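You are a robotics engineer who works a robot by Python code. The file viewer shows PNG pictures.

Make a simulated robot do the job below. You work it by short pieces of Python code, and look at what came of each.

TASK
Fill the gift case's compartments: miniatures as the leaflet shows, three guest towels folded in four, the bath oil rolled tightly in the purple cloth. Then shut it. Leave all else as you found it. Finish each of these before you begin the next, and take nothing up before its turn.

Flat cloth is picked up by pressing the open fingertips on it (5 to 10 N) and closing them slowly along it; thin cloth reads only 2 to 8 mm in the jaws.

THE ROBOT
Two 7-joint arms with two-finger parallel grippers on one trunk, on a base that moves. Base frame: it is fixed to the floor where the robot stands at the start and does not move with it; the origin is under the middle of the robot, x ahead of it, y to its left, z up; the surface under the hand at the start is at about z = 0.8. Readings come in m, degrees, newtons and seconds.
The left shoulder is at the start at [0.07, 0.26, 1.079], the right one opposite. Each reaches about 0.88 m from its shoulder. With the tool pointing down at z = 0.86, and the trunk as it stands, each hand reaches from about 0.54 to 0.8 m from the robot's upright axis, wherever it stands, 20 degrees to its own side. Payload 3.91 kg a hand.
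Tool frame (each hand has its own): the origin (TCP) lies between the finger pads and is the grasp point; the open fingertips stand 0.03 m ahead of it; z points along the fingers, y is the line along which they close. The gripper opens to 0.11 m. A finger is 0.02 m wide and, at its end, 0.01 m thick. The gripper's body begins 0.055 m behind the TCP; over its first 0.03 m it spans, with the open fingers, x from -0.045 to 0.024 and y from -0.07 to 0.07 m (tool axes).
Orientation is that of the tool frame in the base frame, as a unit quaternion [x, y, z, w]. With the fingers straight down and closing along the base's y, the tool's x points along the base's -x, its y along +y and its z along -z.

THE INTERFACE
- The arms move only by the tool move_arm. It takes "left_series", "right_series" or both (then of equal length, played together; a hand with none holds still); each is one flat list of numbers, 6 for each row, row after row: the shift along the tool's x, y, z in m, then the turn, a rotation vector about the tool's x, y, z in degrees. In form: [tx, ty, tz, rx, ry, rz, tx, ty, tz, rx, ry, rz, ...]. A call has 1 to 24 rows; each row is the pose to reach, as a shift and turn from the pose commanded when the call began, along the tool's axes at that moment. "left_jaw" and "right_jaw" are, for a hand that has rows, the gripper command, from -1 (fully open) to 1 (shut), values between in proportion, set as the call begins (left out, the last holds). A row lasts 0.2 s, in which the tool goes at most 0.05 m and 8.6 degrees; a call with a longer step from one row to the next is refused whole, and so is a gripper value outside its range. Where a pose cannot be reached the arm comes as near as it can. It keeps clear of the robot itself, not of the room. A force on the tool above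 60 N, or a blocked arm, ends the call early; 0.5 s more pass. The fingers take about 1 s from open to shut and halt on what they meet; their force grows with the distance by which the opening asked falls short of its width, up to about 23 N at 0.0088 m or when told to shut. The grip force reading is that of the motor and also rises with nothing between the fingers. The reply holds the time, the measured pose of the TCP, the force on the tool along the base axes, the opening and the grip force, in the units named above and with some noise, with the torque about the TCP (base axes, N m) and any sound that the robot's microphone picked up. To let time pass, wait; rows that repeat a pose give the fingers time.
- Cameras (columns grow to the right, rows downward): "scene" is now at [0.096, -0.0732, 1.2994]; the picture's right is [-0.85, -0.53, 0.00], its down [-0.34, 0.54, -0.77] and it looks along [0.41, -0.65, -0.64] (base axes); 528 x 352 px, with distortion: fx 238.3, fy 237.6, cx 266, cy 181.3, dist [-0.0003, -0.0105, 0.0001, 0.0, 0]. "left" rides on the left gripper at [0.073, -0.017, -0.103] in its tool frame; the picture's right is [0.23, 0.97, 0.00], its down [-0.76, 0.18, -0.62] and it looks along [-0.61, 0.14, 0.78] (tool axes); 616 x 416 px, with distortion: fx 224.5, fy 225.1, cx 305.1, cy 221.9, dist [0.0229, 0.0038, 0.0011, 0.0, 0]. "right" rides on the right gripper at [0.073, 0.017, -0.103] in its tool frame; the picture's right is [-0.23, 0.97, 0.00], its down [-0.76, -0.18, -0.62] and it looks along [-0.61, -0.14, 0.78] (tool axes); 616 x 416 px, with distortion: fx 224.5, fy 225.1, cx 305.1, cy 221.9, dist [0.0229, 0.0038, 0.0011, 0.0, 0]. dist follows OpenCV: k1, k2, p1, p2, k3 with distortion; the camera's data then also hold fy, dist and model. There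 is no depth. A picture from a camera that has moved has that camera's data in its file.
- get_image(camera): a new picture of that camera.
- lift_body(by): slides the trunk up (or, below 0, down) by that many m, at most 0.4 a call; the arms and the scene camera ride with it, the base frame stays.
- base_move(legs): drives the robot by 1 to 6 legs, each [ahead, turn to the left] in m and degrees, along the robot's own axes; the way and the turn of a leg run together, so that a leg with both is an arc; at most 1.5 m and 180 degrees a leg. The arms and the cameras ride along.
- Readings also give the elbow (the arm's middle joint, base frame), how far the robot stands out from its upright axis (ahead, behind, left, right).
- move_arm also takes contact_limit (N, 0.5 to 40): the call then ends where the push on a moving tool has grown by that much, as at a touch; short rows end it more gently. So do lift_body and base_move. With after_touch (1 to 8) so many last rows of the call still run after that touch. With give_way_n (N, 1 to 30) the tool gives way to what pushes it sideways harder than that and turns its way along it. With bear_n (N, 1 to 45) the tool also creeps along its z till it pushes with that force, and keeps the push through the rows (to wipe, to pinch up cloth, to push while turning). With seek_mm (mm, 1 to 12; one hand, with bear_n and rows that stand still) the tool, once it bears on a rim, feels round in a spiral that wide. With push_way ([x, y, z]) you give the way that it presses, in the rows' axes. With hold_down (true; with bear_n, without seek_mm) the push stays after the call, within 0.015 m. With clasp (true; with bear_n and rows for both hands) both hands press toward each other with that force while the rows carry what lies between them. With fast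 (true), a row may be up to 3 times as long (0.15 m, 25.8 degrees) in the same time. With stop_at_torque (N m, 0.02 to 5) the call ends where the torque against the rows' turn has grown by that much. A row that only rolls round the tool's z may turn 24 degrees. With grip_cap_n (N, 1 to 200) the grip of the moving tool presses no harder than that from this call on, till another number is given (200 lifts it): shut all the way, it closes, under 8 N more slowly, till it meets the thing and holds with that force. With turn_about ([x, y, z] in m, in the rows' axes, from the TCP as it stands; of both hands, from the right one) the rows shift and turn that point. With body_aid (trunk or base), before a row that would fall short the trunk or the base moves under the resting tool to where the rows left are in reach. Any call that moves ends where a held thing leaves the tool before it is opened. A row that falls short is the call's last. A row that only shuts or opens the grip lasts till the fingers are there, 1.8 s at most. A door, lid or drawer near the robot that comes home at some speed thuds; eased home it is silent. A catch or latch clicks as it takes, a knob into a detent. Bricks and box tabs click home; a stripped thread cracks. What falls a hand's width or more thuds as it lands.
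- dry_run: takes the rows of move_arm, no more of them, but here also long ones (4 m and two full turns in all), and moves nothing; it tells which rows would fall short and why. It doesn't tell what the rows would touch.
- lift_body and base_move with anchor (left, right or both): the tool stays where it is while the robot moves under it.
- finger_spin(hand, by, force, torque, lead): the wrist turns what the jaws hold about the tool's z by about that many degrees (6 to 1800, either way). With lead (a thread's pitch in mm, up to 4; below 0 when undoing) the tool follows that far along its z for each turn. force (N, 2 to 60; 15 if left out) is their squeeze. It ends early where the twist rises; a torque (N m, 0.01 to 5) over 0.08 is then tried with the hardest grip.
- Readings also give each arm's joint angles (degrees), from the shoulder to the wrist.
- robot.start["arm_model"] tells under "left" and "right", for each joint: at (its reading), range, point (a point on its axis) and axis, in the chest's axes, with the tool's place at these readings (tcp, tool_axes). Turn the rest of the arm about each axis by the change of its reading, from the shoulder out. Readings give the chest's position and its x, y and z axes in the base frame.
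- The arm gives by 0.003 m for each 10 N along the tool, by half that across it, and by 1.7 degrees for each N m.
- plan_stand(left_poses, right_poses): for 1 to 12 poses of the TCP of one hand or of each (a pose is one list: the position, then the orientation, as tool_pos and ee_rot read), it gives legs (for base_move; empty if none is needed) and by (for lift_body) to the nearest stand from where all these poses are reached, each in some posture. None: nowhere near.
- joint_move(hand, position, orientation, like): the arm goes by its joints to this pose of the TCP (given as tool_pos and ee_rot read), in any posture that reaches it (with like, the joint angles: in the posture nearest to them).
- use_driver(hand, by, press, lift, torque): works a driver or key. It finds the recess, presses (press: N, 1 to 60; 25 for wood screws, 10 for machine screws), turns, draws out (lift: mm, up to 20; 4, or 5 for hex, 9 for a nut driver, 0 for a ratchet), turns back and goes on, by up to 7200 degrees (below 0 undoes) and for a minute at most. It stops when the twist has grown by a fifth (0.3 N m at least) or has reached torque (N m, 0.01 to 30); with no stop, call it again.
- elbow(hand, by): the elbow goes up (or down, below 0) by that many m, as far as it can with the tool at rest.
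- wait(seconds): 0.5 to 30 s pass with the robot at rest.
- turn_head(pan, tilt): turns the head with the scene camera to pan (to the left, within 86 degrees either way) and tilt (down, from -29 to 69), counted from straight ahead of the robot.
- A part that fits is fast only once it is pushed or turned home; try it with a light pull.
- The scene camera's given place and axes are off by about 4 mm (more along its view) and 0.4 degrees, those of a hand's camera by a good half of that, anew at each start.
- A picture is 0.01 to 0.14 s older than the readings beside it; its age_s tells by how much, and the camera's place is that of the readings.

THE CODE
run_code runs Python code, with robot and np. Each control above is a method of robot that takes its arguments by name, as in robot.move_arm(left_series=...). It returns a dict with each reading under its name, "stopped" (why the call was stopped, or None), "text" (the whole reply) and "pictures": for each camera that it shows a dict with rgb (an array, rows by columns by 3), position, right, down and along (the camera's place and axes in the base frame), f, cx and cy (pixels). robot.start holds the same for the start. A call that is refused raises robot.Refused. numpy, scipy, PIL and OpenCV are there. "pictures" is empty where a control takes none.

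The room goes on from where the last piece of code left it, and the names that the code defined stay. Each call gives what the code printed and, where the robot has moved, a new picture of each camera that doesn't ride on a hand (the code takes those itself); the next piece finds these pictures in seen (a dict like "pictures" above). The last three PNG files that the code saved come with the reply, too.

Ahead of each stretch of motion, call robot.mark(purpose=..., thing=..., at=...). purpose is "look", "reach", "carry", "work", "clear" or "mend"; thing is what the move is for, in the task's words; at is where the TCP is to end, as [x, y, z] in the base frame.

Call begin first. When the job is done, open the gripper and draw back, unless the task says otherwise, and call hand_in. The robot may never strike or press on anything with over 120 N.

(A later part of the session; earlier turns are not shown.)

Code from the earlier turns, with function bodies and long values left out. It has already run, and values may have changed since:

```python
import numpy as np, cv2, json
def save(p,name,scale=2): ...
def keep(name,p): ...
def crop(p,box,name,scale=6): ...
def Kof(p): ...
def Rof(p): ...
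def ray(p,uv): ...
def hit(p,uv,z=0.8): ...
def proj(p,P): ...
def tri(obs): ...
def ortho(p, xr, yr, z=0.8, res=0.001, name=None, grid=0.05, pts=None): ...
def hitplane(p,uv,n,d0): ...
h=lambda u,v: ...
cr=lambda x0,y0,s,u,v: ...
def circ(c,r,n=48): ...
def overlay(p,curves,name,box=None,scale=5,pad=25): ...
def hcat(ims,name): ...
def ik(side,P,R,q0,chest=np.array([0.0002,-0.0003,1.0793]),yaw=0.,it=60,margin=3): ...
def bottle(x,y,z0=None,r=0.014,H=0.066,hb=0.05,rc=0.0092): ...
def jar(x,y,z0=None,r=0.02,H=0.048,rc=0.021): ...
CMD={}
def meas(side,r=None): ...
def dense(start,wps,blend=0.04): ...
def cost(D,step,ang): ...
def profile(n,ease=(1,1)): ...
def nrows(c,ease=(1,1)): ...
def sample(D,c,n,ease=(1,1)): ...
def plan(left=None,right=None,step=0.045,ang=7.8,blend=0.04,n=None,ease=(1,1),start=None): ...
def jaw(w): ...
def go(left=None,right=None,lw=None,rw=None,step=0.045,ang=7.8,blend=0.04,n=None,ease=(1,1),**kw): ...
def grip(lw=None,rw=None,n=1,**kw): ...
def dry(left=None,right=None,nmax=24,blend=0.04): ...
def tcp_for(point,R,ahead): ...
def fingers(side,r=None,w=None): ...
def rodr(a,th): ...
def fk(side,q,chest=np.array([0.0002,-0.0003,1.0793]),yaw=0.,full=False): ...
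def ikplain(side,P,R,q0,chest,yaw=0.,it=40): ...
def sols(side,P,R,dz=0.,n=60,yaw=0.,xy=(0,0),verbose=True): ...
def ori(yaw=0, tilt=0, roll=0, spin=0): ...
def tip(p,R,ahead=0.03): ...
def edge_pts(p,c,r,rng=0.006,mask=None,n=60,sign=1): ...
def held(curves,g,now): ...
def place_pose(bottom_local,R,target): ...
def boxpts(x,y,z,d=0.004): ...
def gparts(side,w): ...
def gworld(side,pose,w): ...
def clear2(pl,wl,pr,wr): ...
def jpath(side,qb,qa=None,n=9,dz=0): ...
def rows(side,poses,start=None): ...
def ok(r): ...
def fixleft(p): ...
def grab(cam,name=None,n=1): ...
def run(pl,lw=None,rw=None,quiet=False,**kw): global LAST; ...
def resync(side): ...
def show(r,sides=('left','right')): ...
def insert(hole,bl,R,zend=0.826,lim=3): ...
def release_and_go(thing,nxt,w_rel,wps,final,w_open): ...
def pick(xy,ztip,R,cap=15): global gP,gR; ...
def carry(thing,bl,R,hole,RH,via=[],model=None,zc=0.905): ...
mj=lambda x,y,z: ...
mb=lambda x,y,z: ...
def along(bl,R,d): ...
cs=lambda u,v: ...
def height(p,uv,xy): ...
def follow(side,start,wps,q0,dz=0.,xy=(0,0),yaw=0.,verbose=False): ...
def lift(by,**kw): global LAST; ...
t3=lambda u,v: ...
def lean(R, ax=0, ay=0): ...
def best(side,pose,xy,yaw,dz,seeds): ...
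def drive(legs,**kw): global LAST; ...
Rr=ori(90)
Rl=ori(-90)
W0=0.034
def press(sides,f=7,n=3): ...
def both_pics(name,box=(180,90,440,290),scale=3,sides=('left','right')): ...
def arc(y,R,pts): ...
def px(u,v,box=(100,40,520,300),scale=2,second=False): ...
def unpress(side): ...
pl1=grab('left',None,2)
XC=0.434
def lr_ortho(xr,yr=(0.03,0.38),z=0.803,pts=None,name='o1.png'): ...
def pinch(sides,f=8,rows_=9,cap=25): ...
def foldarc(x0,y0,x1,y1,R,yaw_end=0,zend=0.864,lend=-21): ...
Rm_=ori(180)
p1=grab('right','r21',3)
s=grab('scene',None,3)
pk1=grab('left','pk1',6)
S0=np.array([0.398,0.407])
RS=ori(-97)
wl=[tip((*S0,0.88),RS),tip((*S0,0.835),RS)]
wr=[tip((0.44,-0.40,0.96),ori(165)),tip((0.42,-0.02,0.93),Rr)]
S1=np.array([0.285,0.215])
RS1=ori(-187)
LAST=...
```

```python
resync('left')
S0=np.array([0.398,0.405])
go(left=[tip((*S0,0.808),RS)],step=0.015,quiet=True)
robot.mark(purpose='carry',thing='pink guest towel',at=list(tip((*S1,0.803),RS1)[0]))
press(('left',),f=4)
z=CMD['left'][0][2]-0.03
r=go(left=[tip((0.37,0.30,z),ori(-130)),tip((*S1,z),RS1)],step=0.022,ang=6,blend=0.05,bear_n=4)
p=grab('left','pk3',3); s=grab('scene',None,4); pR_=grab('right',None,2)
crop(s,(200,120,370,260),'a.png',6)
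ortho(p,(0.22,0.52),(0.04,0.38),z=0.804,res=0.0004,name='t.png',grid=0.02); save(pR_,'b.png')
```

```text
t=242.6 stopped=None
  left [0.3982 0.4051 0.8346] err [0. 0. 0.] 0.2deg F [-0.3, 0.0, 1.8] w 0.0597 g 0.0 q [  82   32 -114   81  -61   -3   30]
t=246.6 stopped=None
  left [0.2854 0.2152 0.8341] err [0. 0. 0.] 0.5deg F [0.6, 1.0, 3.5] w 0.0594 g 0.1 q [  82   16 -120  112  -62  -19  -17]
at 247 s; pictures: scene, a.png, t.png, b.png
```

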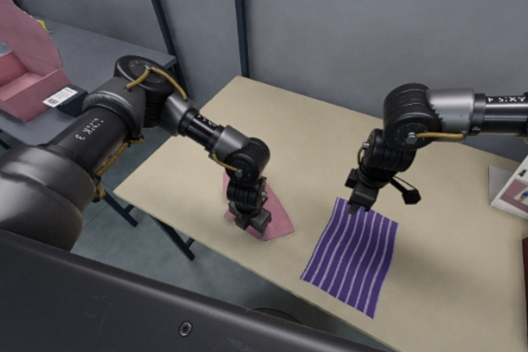

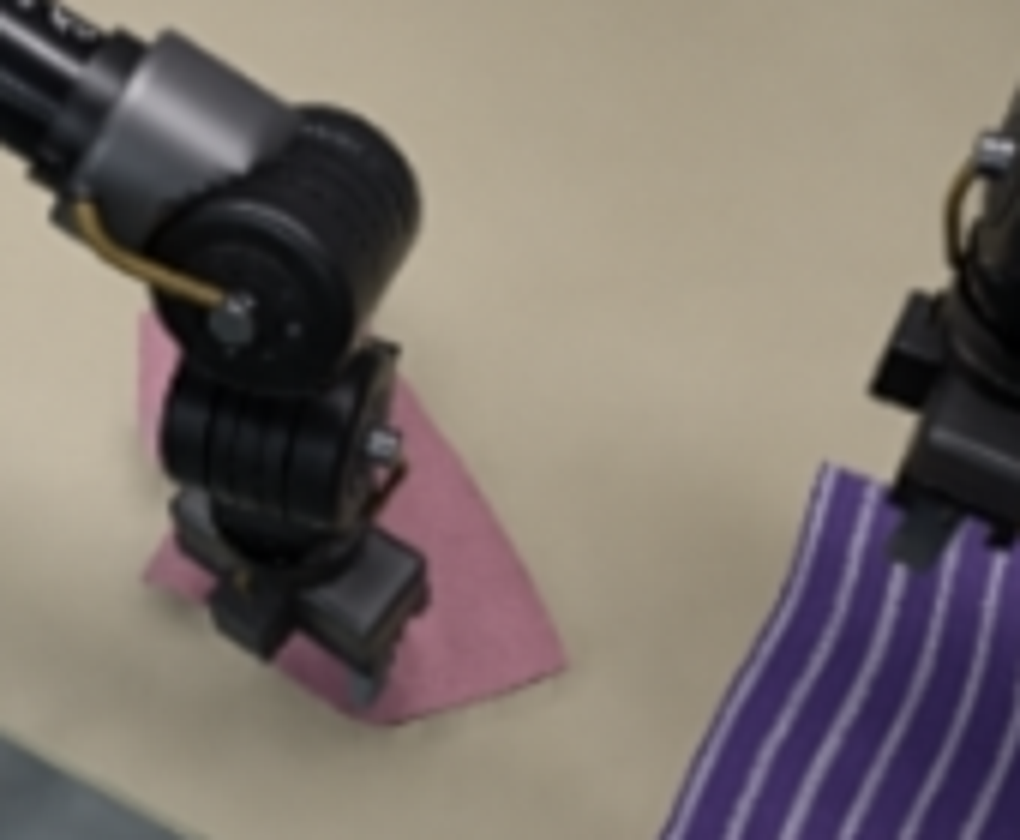

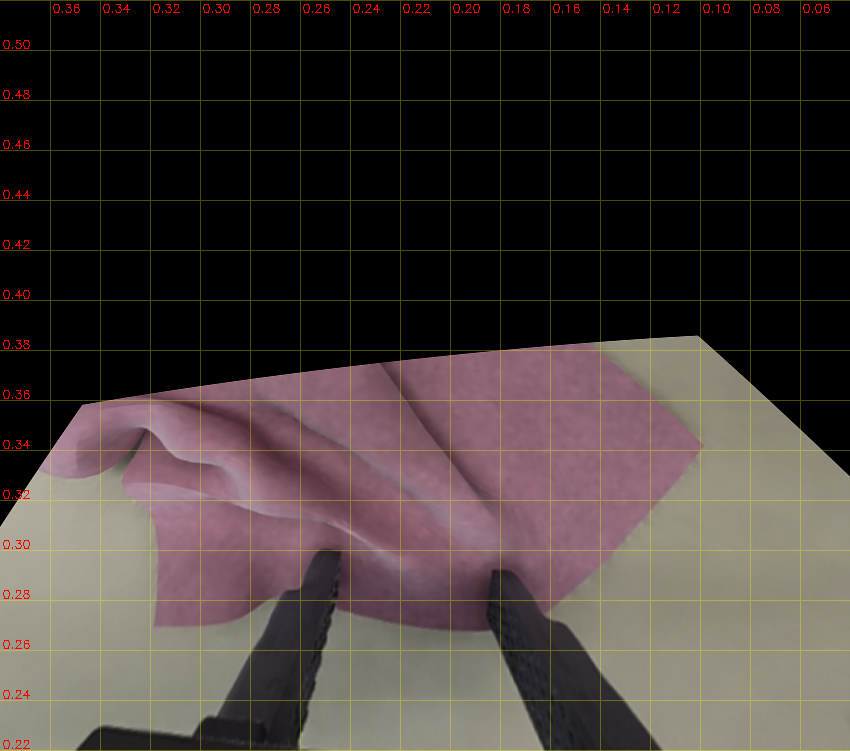

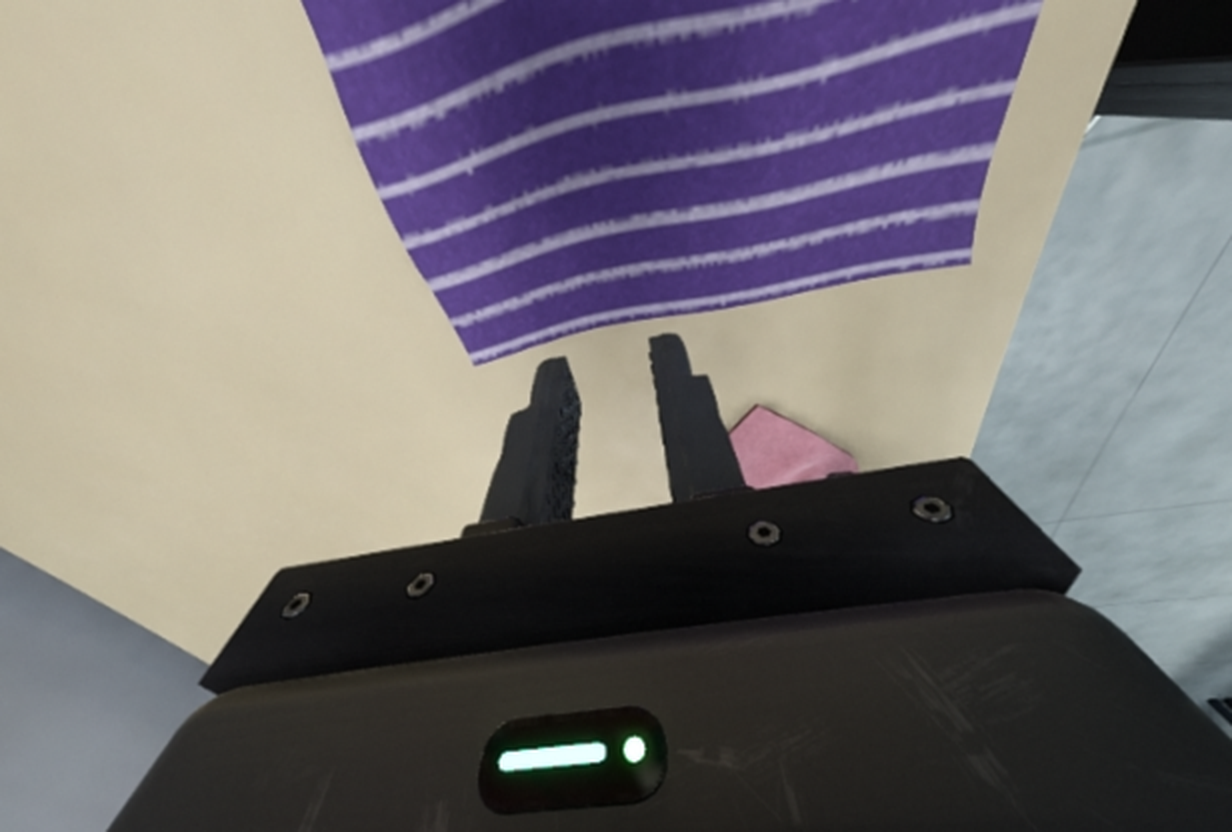

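```python
unpress('left')
P,R=CMD['left']
robot.mark(purpose='reach',thing='pink guest towel',at=[0.44,0.38,0.93])
go(left=[(P+[0.0,0.0,0.055],R),tip((0.43,0.38,0.93),ori(-150))],lw=W0,blend=0.03)
p=grab('left','pk4',3); s=grab('scene',None,4)
ortho(s,(0.22,0.58),(0.04,0.46),z=0.804,res=0.0005,name='o1.png',grid=0.02)
ortho(p,(0.22,0.58),(0.04,0.46),z=0.804,res=0.0005,name='t.png',grid=0.02); save(p,'b.png')
```

```text
t=248.7 stopped=None
  left [0.4293 0.3803 0.9599] err [-0.7  0.3 -0.1] 0.2deg F [-0.2, -0.1, 0.3] w 0.0337 g 0.0 q [  97   29 -115   86  -69    7  -16]
at 249 s; pictures: scene, o1.png, t.png, b.png
```

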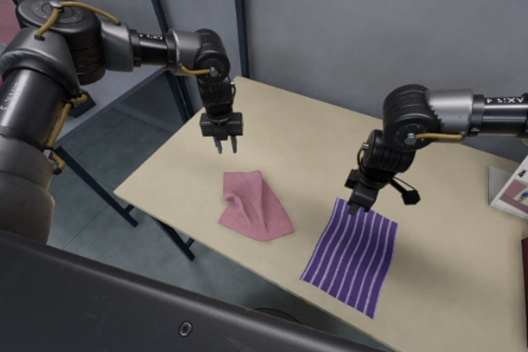

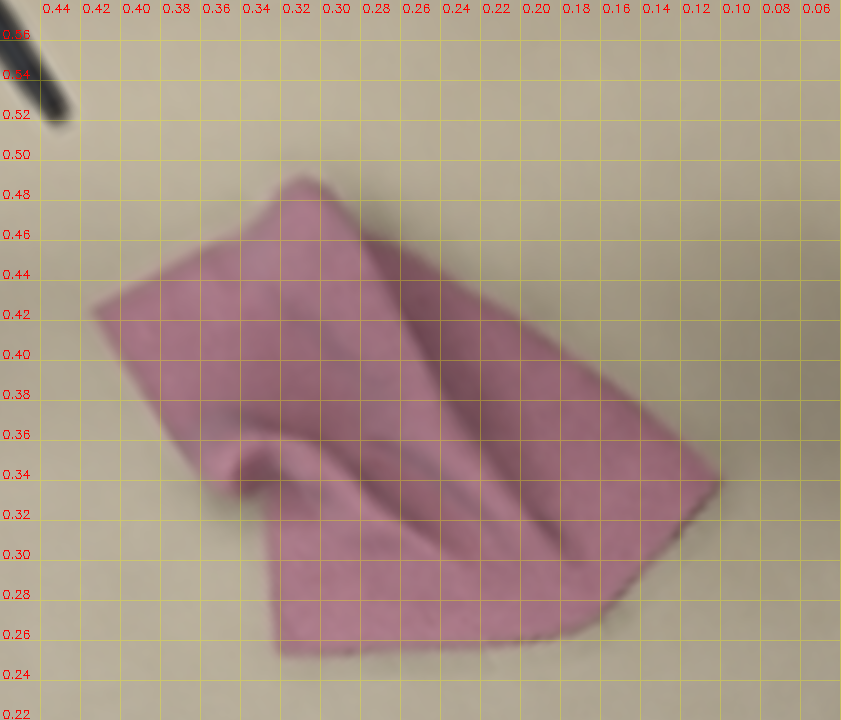

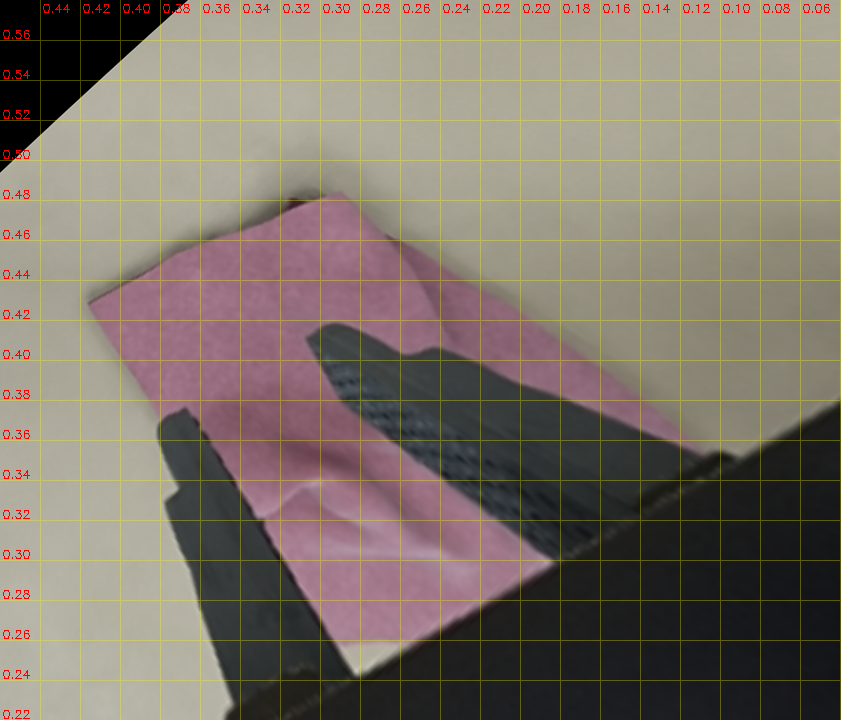

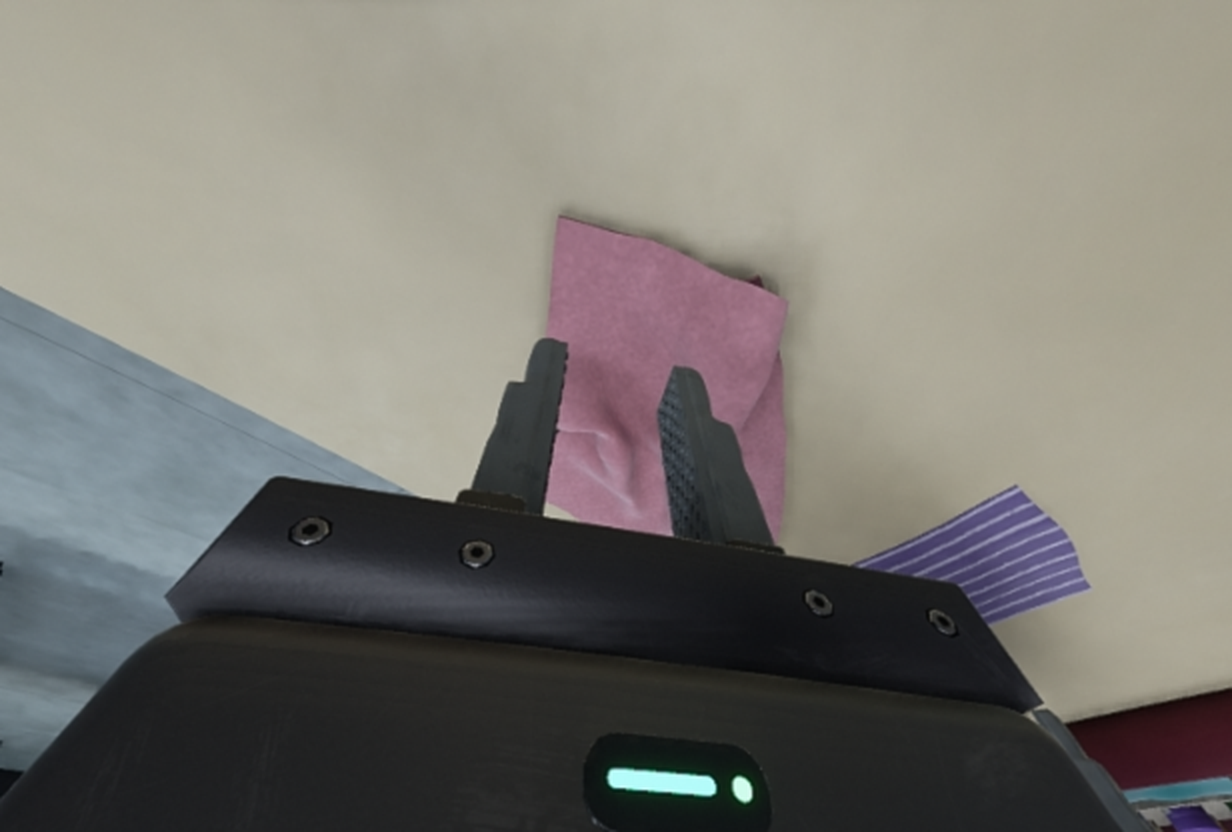

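```python
pl_=np.array([0.283,0.297]); pr=np.array([0.340,0.138]); Rr4=ori(138)
wl=[tip((*pl_,0.88),Rl),tip((*pl_,0.838),Rl)]; wr=[tip((*pr,0.88),Rr4),tip((*pr,0.838),Rr4)]
print(clear2(wl[-1],W0,wr[-1],W0))
if ok(dry(left=wl+[tip((*pl_,0.803),Rl),tip((0.29,0.30,1.06),Rl),tip((0.39,0.30,0.9),Rl)],right=wr+[tip((*pr,0.803),Rr4),tip((0.29,0.10,1.06),Rr),tip((0.39,0.10,0.9),Rr)],blend=0.01)):
    robot.mark(purpose='reach',thing='pink guest towel',at=list(tip((*pr,0.803),Rr4)[0]))
    go(left=wl,right=wr,lw=W0,rw=W0,blend=0.03)
    lr_ortho((0.22,0.44),yr=(0.04,0.39),z=0.804,pts=[pl_,pr])
```

```text
{'ff': 0.123, 'fb': 0.076, 'fc': 0.191, 'bf': 0.082, 'bb': 0.032, 'bc': 0.145, 'cf': 0.191, 'cb': 0.141, 'cc': 0.254}
rows 21 | every row is in reach
t=251.2 stopped=None
  left [0.2823 0.2967 0.8673] err [-0.7 -0.3 -0.7] 0.2deg F [-0.2, 0.1, 0.3] w 0.0337 g 0.0 q [  84   31 -116  117  -66  -17   70]
  right [0.3383 0.1386 0.8667] err [-1.7  0.6 -1.3] 0.3deg F [-0.1, -0.1, -0.2] w 0.034 g 0.0 q [  87  -12 -118   87  -62   -1   64]
at 251 s; pictures: scene, o1.png
```

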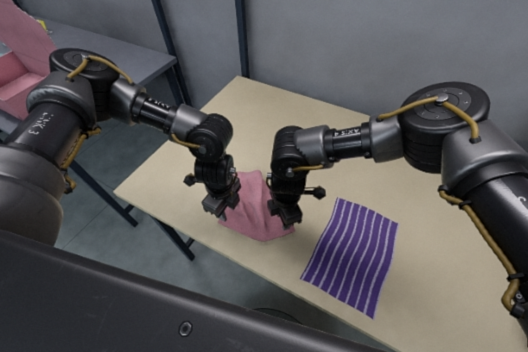

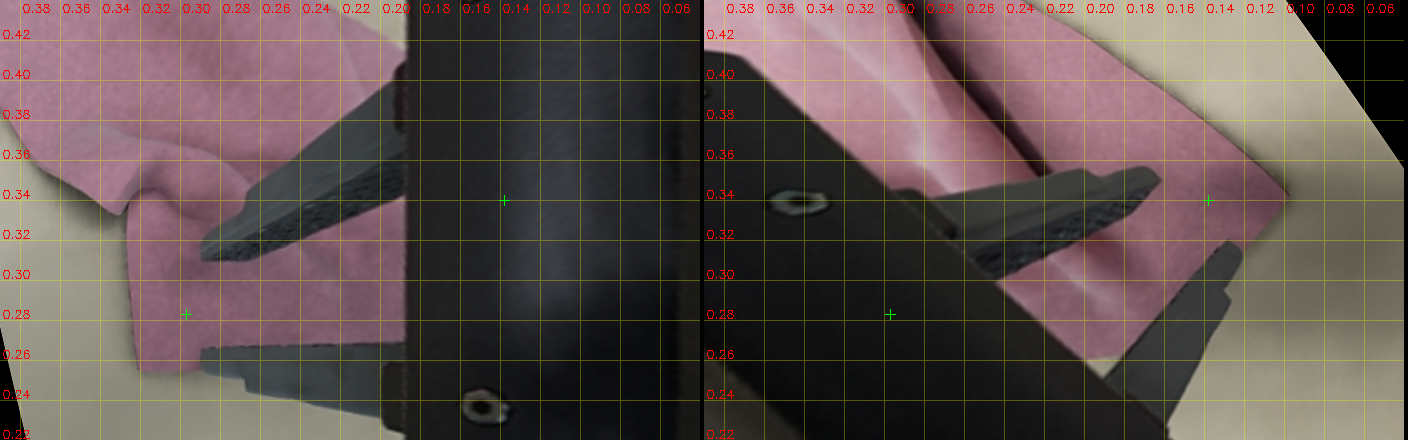

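```python
resync('left'); resync('right')
pl_=np.array([0.283,0.298]); pr=np.array([0.3415,0.136])
go(left=[tip((*pl_,0.806),Rl)],right=[tip((*pr,0.806),Rr4)],step=0.015,quiet=True)
robot.mark(purpose='work',thing='pink guest towel',at=list(tip((*pr,0.803),Rr4)[0]))
pinch(('left','right'),cap=22)
both_pics('b.png',box=(230,110,390,230),scale=5)
```

```text
t=253.5 stopped=None
  left [0.2831 0.2977 0.8337] err [0. 0. 0.] 0.3deg F [0.0, 1.4, 6.8] w 0.0337 g 0.0 q [  80   30 -116  112  -64  -19   66]
  right [0.3416 0.136  0.8334] err [0. 0. 0.] 0.4deg F [0.1, -1.1, 9.3] w 0.034 g 0.0 q [  82  -11 -119   82  -62   -4   60]
t=257.1 stopped=None
  left [0.2834 0.2974 0.8341] err [0. 0. 0.] 0.5deg F [-0.5, -1.2, 8.3] w 0.0046 g 23.6 q [  80   30 -116  112  -63  -20   66]
  right [0.3417 0.136  0.8337] err [0. 0. 0.] 0.4deg F [0.7, 1.5, 7.3] w 0.0036 g 23.3 q [  82  -11 -118   82  -62   -4   59]
at 257 s; pictures: scene, b.png
```

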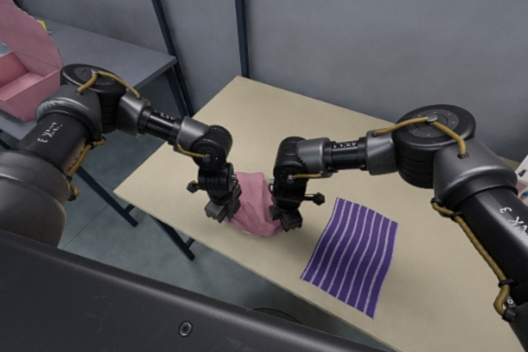

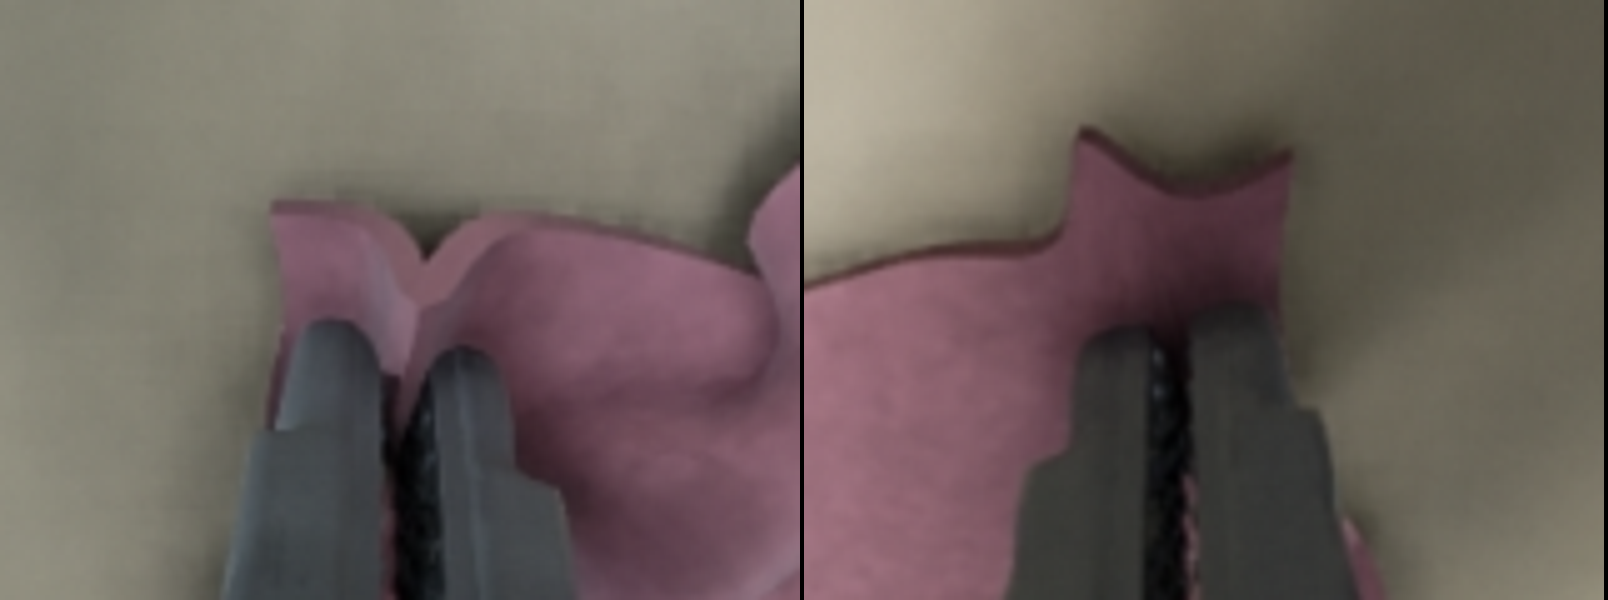

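```python
wl=[tip((0.285,0.298,0.85),Rl),tip((0.285,0.298,0.94),Rl),tip((0.255,0.298,1.06),Rl)]
wr=[tip((0.335,0.132,0.85),ori(132)),tip((0.295,0.112,0.94),ori(100)),tip((0.255,0.104,1.06),Rr)]
if ok(dry(left=wl,right=wr)):
    go(left=wl,right=wr,step=0.03)
    pp=both_pics('b.png',box=(100,0,520,300),scale=2)
    s=grab('scene',None,3); crop(s,(170,110,370,300),'c.png',5)
```

```text
rows 9 | every row is in reach
t=259.8 stopped=None
  left [0.2537 0.2988 1.0895] err [-1.3  0.8 -0.5] 0.4deg F [-0.5, -2.0, 0.0] w 0.0046 g 23.1 q [ 119   35 -111  138  -70   13   88]
  right [0.2551 0.1038 1.0886] err [ 0.1 -0.2 -1.4] 0.4deg F [0.2, 1.9, -0.6] w 0.0033 g 22.8 q [115  -7 -99 118 -68  16 140]
at 263 s; pictures: scene, b.png, c.png
```

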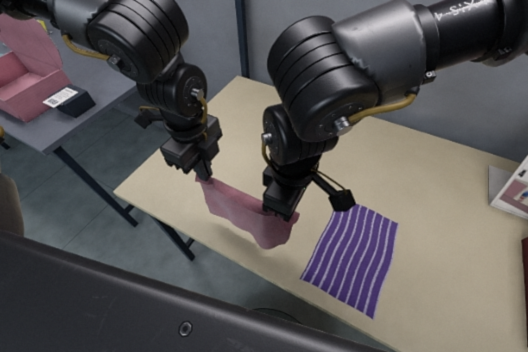

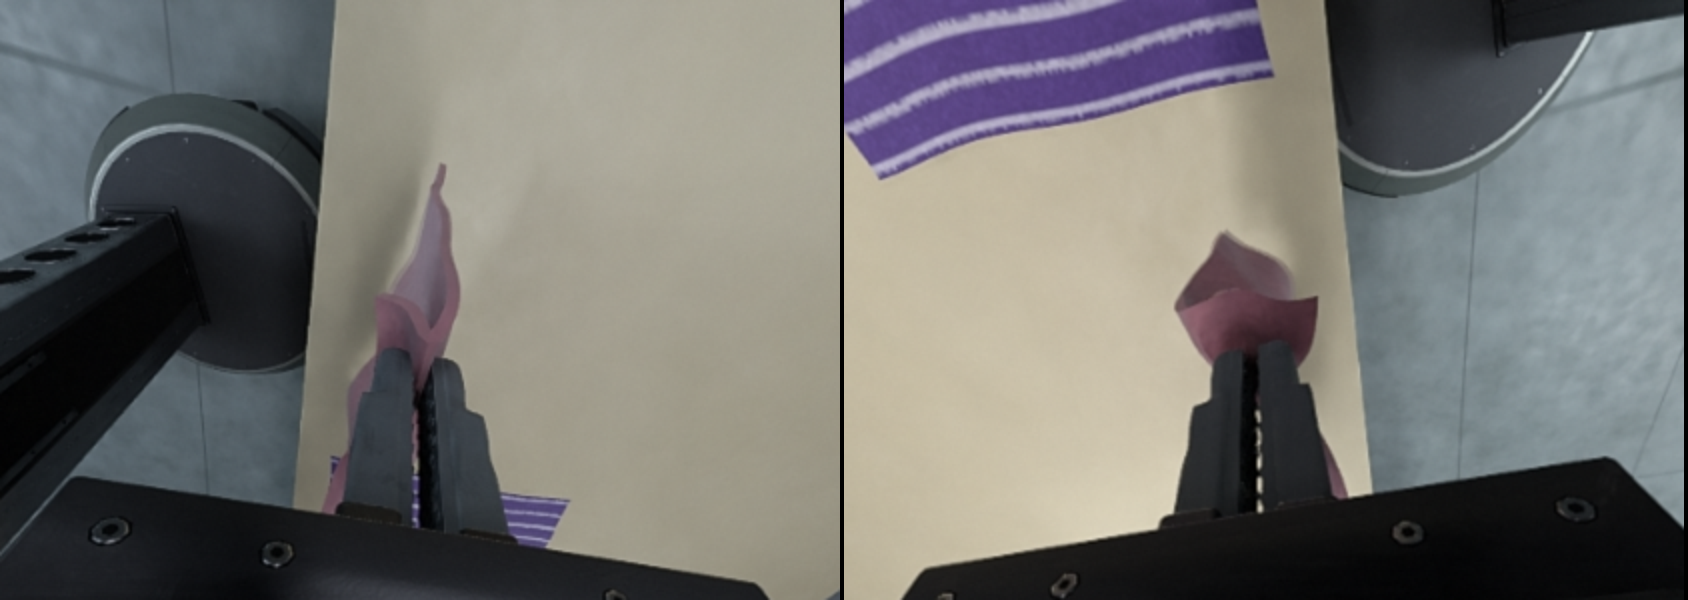

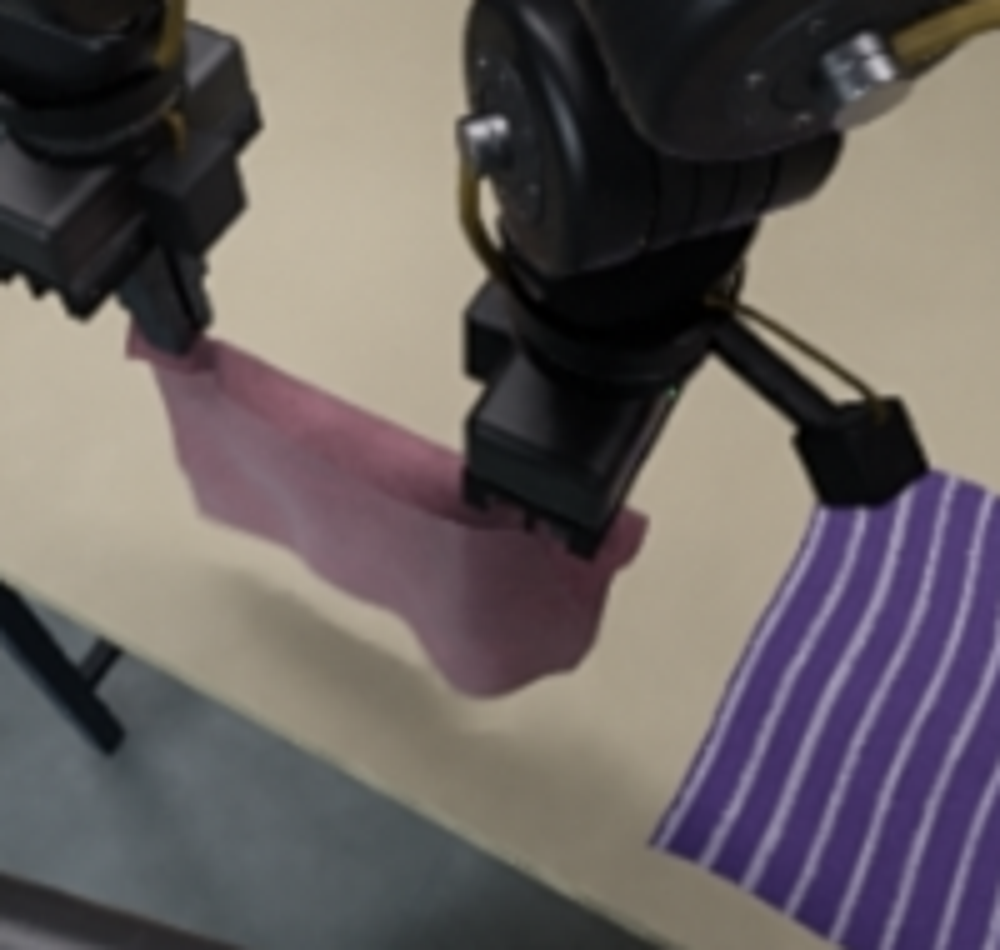

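```python
resync('left'); resync('right')
yl2,yr2=0.298,0.105; Rr2=ori(82)
D=[(0.272,1.036),(0.31,1.008),(0.40,0.92),(0.408,0.905)]
wl=[tip((x,yl2,z),Rl) for x,z in D]; wr=[tip((x,yr2,z),Rr2) for x,z in D]
if ok(dry(left=wl,right=wr,blend=0.01)):
    go(left=wl,right=wr,step=0.02,blend=0.01)
    lr_ortho((0.22,0.48),yr=(0.02,0.37),z=0.804)
    both_pics('b.png',box=(100,0,520,300),scale=2)
    s=grab('scene',None,3); crop(s,(200,120,370,260),'c.png',6)
```

```text
rows 7 | every row is in reach
t=266.2 stopped=None
  left [0.4084 0.2983 0.934 ] err [ 0.4  0.3 -1. ] 0.3deg F [-0.7, -1.2, 0.4] w 0.0046 g 22.9 q [  97   22 -119   95  -63    4   60]
  right [0.4081 0.1047 0.9354] err [ 0.1 -0.3  0.4] 0.1deg F [0.1, 1.1, -0.6] w 0.0033 g 23.0 q [  97   -4 -118   89  -61    8  114]
at 266 s; pictures: scene, o1.png, b.png, c.png
```

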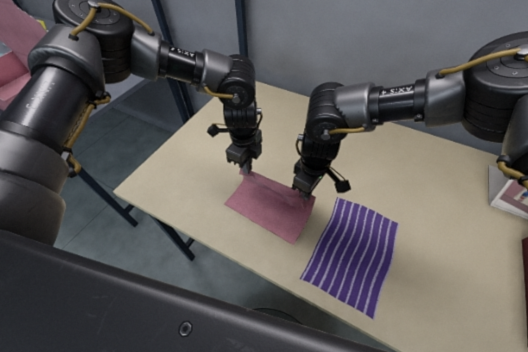

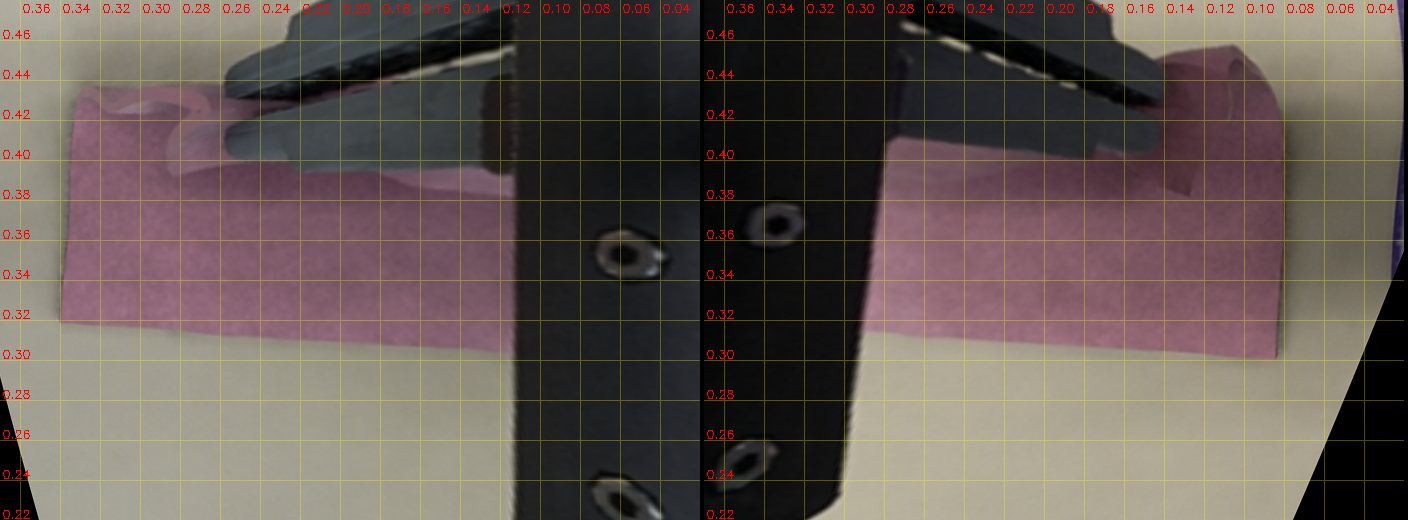

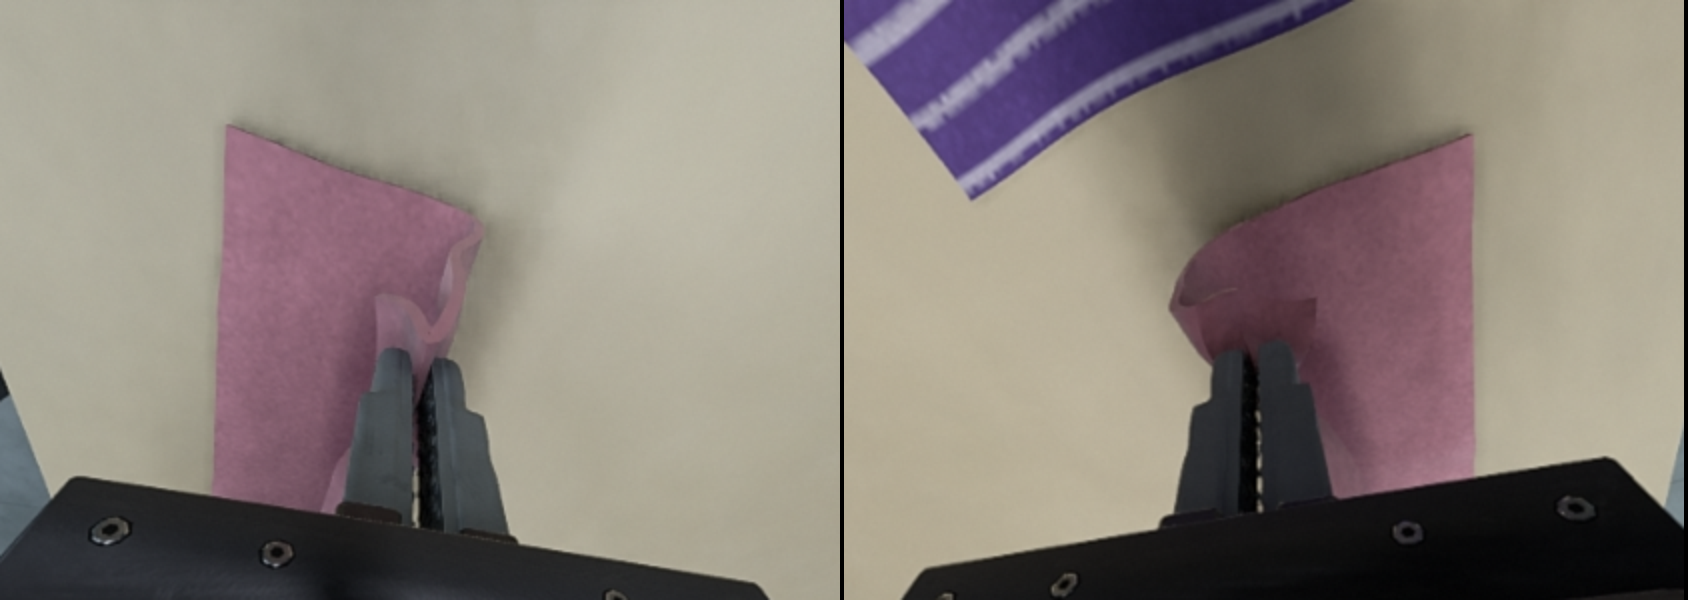

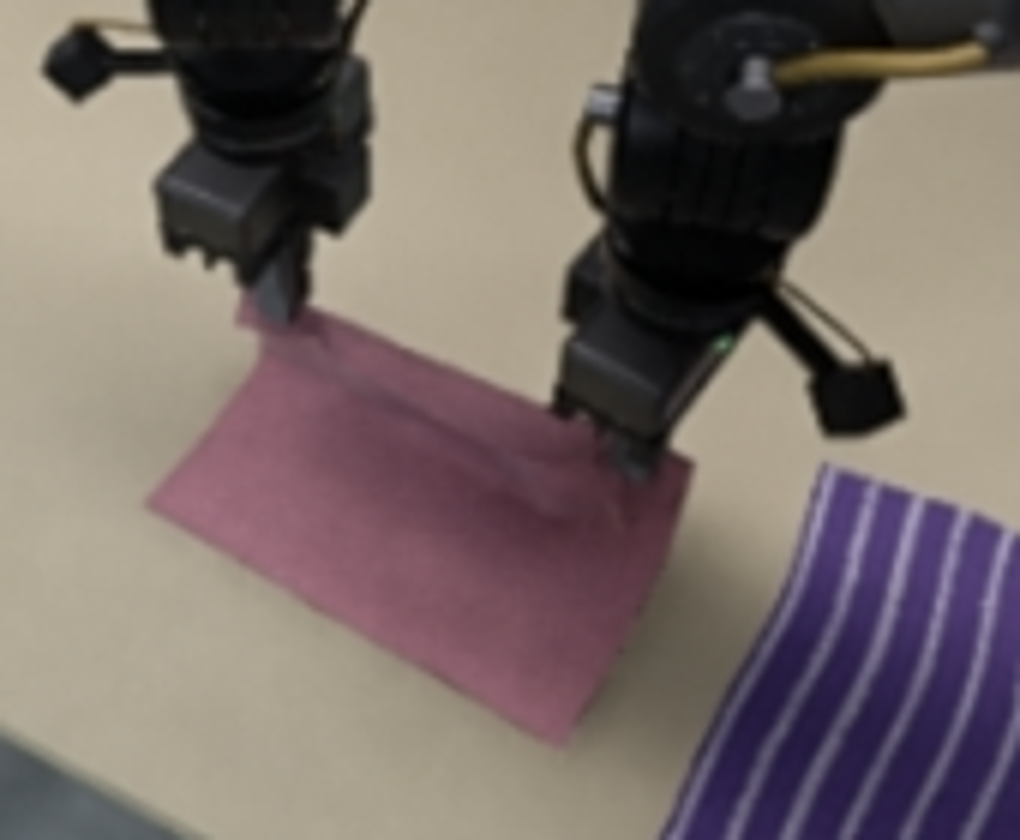

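```python
for s in ['left','right']:
    print(s,CMD[s][0],meas(s)[0])
```

```text
left [0.408 0.298 0.935] [0.4084 0.2983 0.934 ]
right [0.408 0.105 0.935] [0.4081 0.1047 0.9354]
at 266 s; pictures: none, as the robot has not moved
```

```python
ps=grab('scene','sc_now',2); save(ps,'s.png')
pL_,pR_=lr_ortho((0.26,0.50),yr=(0.03,0.38),pts=[(0.319,0.340),(0.301,0.073)])
both_pics('b.png',box=(100,40,520,400),scale=2)
print(LAST['text'])
```

```text
time: 266.2
left_tool_pos: [0.4084, 0.2983, 0.934]
left_ee_rot: [0.706, 0.708, -0.001, 0.002]
left_contact_force: [-0.7, -1.2, 0.4]
left_moment: [-0.05, -0.05, 0.0]
left_gripper_width: 0.0046
left_grasp_force: 22.9
left_joint angles: [96.8, 21.6, -119.0, 95.1, -62.9, 4.0, 59.8]
left_elbow: [0.265, 0.455, 1.304]
right_tool_pos: [0.4081, 0.1047, 0.9354]
right_ee_rot: [-0.656, 0.755, 0.0, 0.001]
right_contact_force: [0.1, 1.1, -0.6]
right_moment: [0.04, 0.04, 0.07]
right_gripper_width: 0.0033
right_grasp_force: 23.0
right_joint angles: [97.4, -4.1, -118.5, 89.0, -61.0, 7.6, 114.5]
right_elbow: [0.411, -0.107, 1.309]
left joints allow a turn about the tool's z of: [240.0, -120.0]
right joints allow a turn about the tool's z of: [60.0, -300.0]
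trunk travel left (down, up): [-0.786, 0.154]
robot x, y, heading: [-0.0717, -0.0115, 13.4]
stands out: [0.6, 0.28, 0.45, 0.32]
chest position: [-0.0686, -0.0074, 1.276]
chest axes: [[0.9735, 0.2286, -0.0004], [-0.2286, 0.9735, -0.0002], [0.0004, 0.0003, 1.0]]
head pan, tilt: [15.0, 54.9]
at 266 s; pictures: s.png, o1.png, b.png
```

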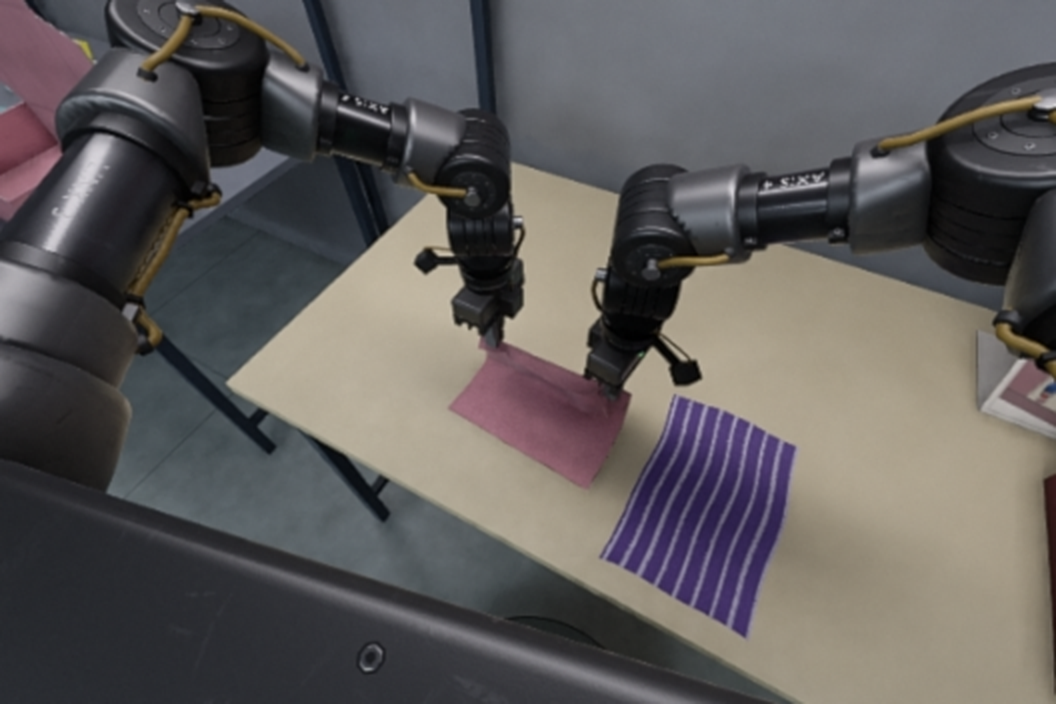

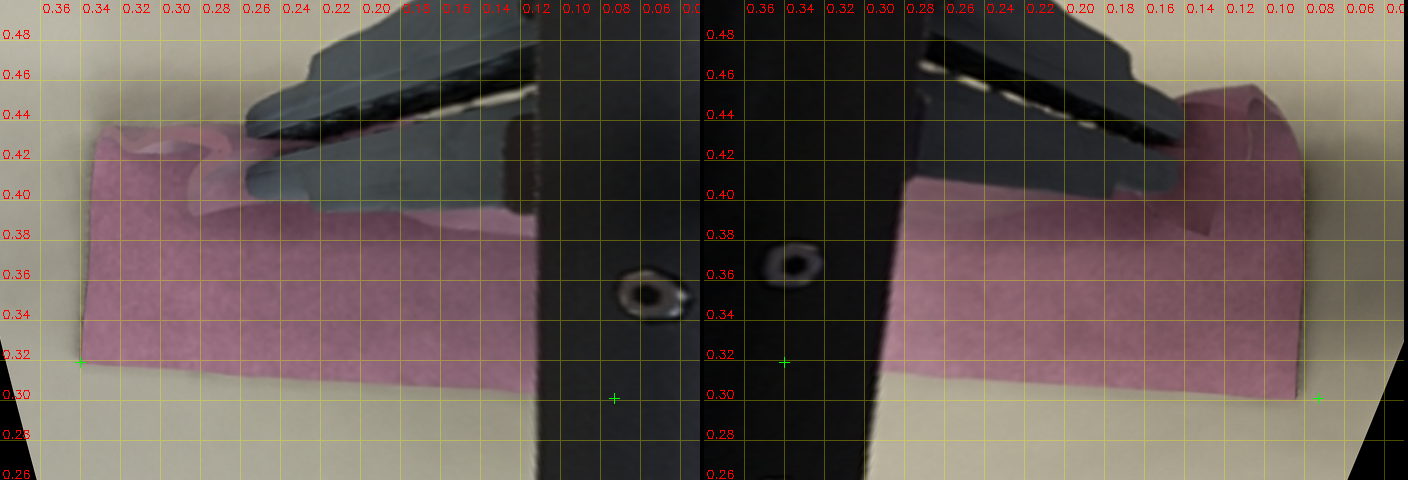

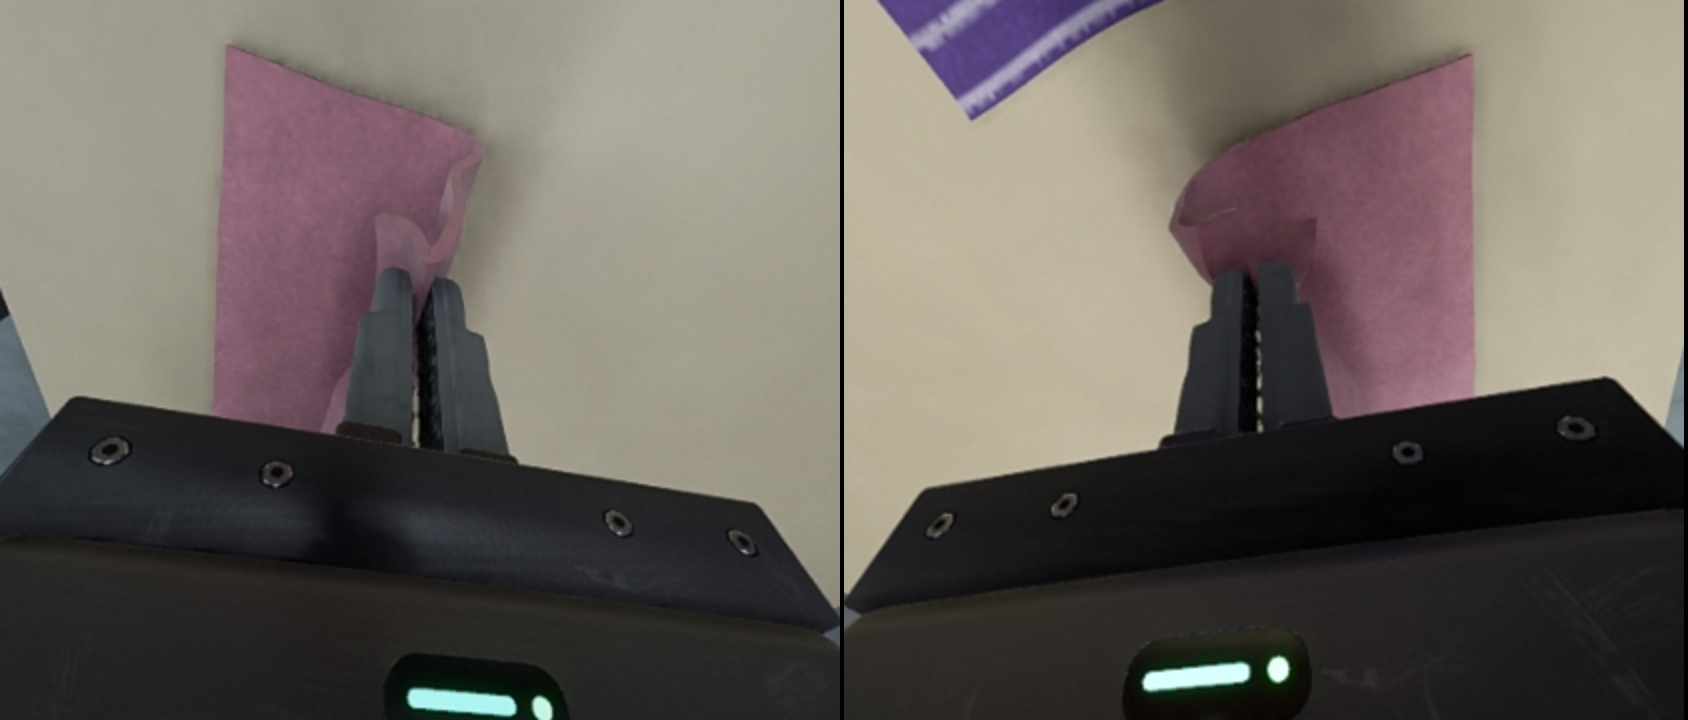

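```python
robot.mark(purpose='work',thing='pink guest towel',at=[0.345,0.309,0.849])
L=[tip((0.385,0.302,0.872),Rl),tip((0.363,0.306,0.840),Rl),tip((0.347,0.309,0.820),Rl)]
Rr_=[tip((0.377,0.106,0.872),Rr2),tip((0.351,0.107,0.840),Rr2),tip((0.333,0.108,0.820),Rr2)]
r=go(left=L,right=Rr_,step=0.015,blend=0.02)
pL_,pR_=lr_ortho((0.26,0.50),yr=(0.03,0.38),pts=[(0.319,0.340),(0.301,0.084)],z=0.805)
both_pics('b.png',box=(140,40,480,300),scale=2)
```

```text
t=268.6 stopped=None
  left [0.3471 0.3076 0.8492] err [ 0.1 -1.4 -0.8] 0.4deg F [-0.7, -4.9, 0.7] w 0.0046 g 23.1 q [  88   26 -123  101  -57   -8   60]
  right [0.3335 0.109  0.8507] err [0.5 1.  0.7] 0.4deg F [0.6, 4.8, -0.6] w 0.0033 g 22.8 q [  87   -9 -122   92  -58   -5  122]
at 269 s; pictures: scene, o1.png, b.png
```

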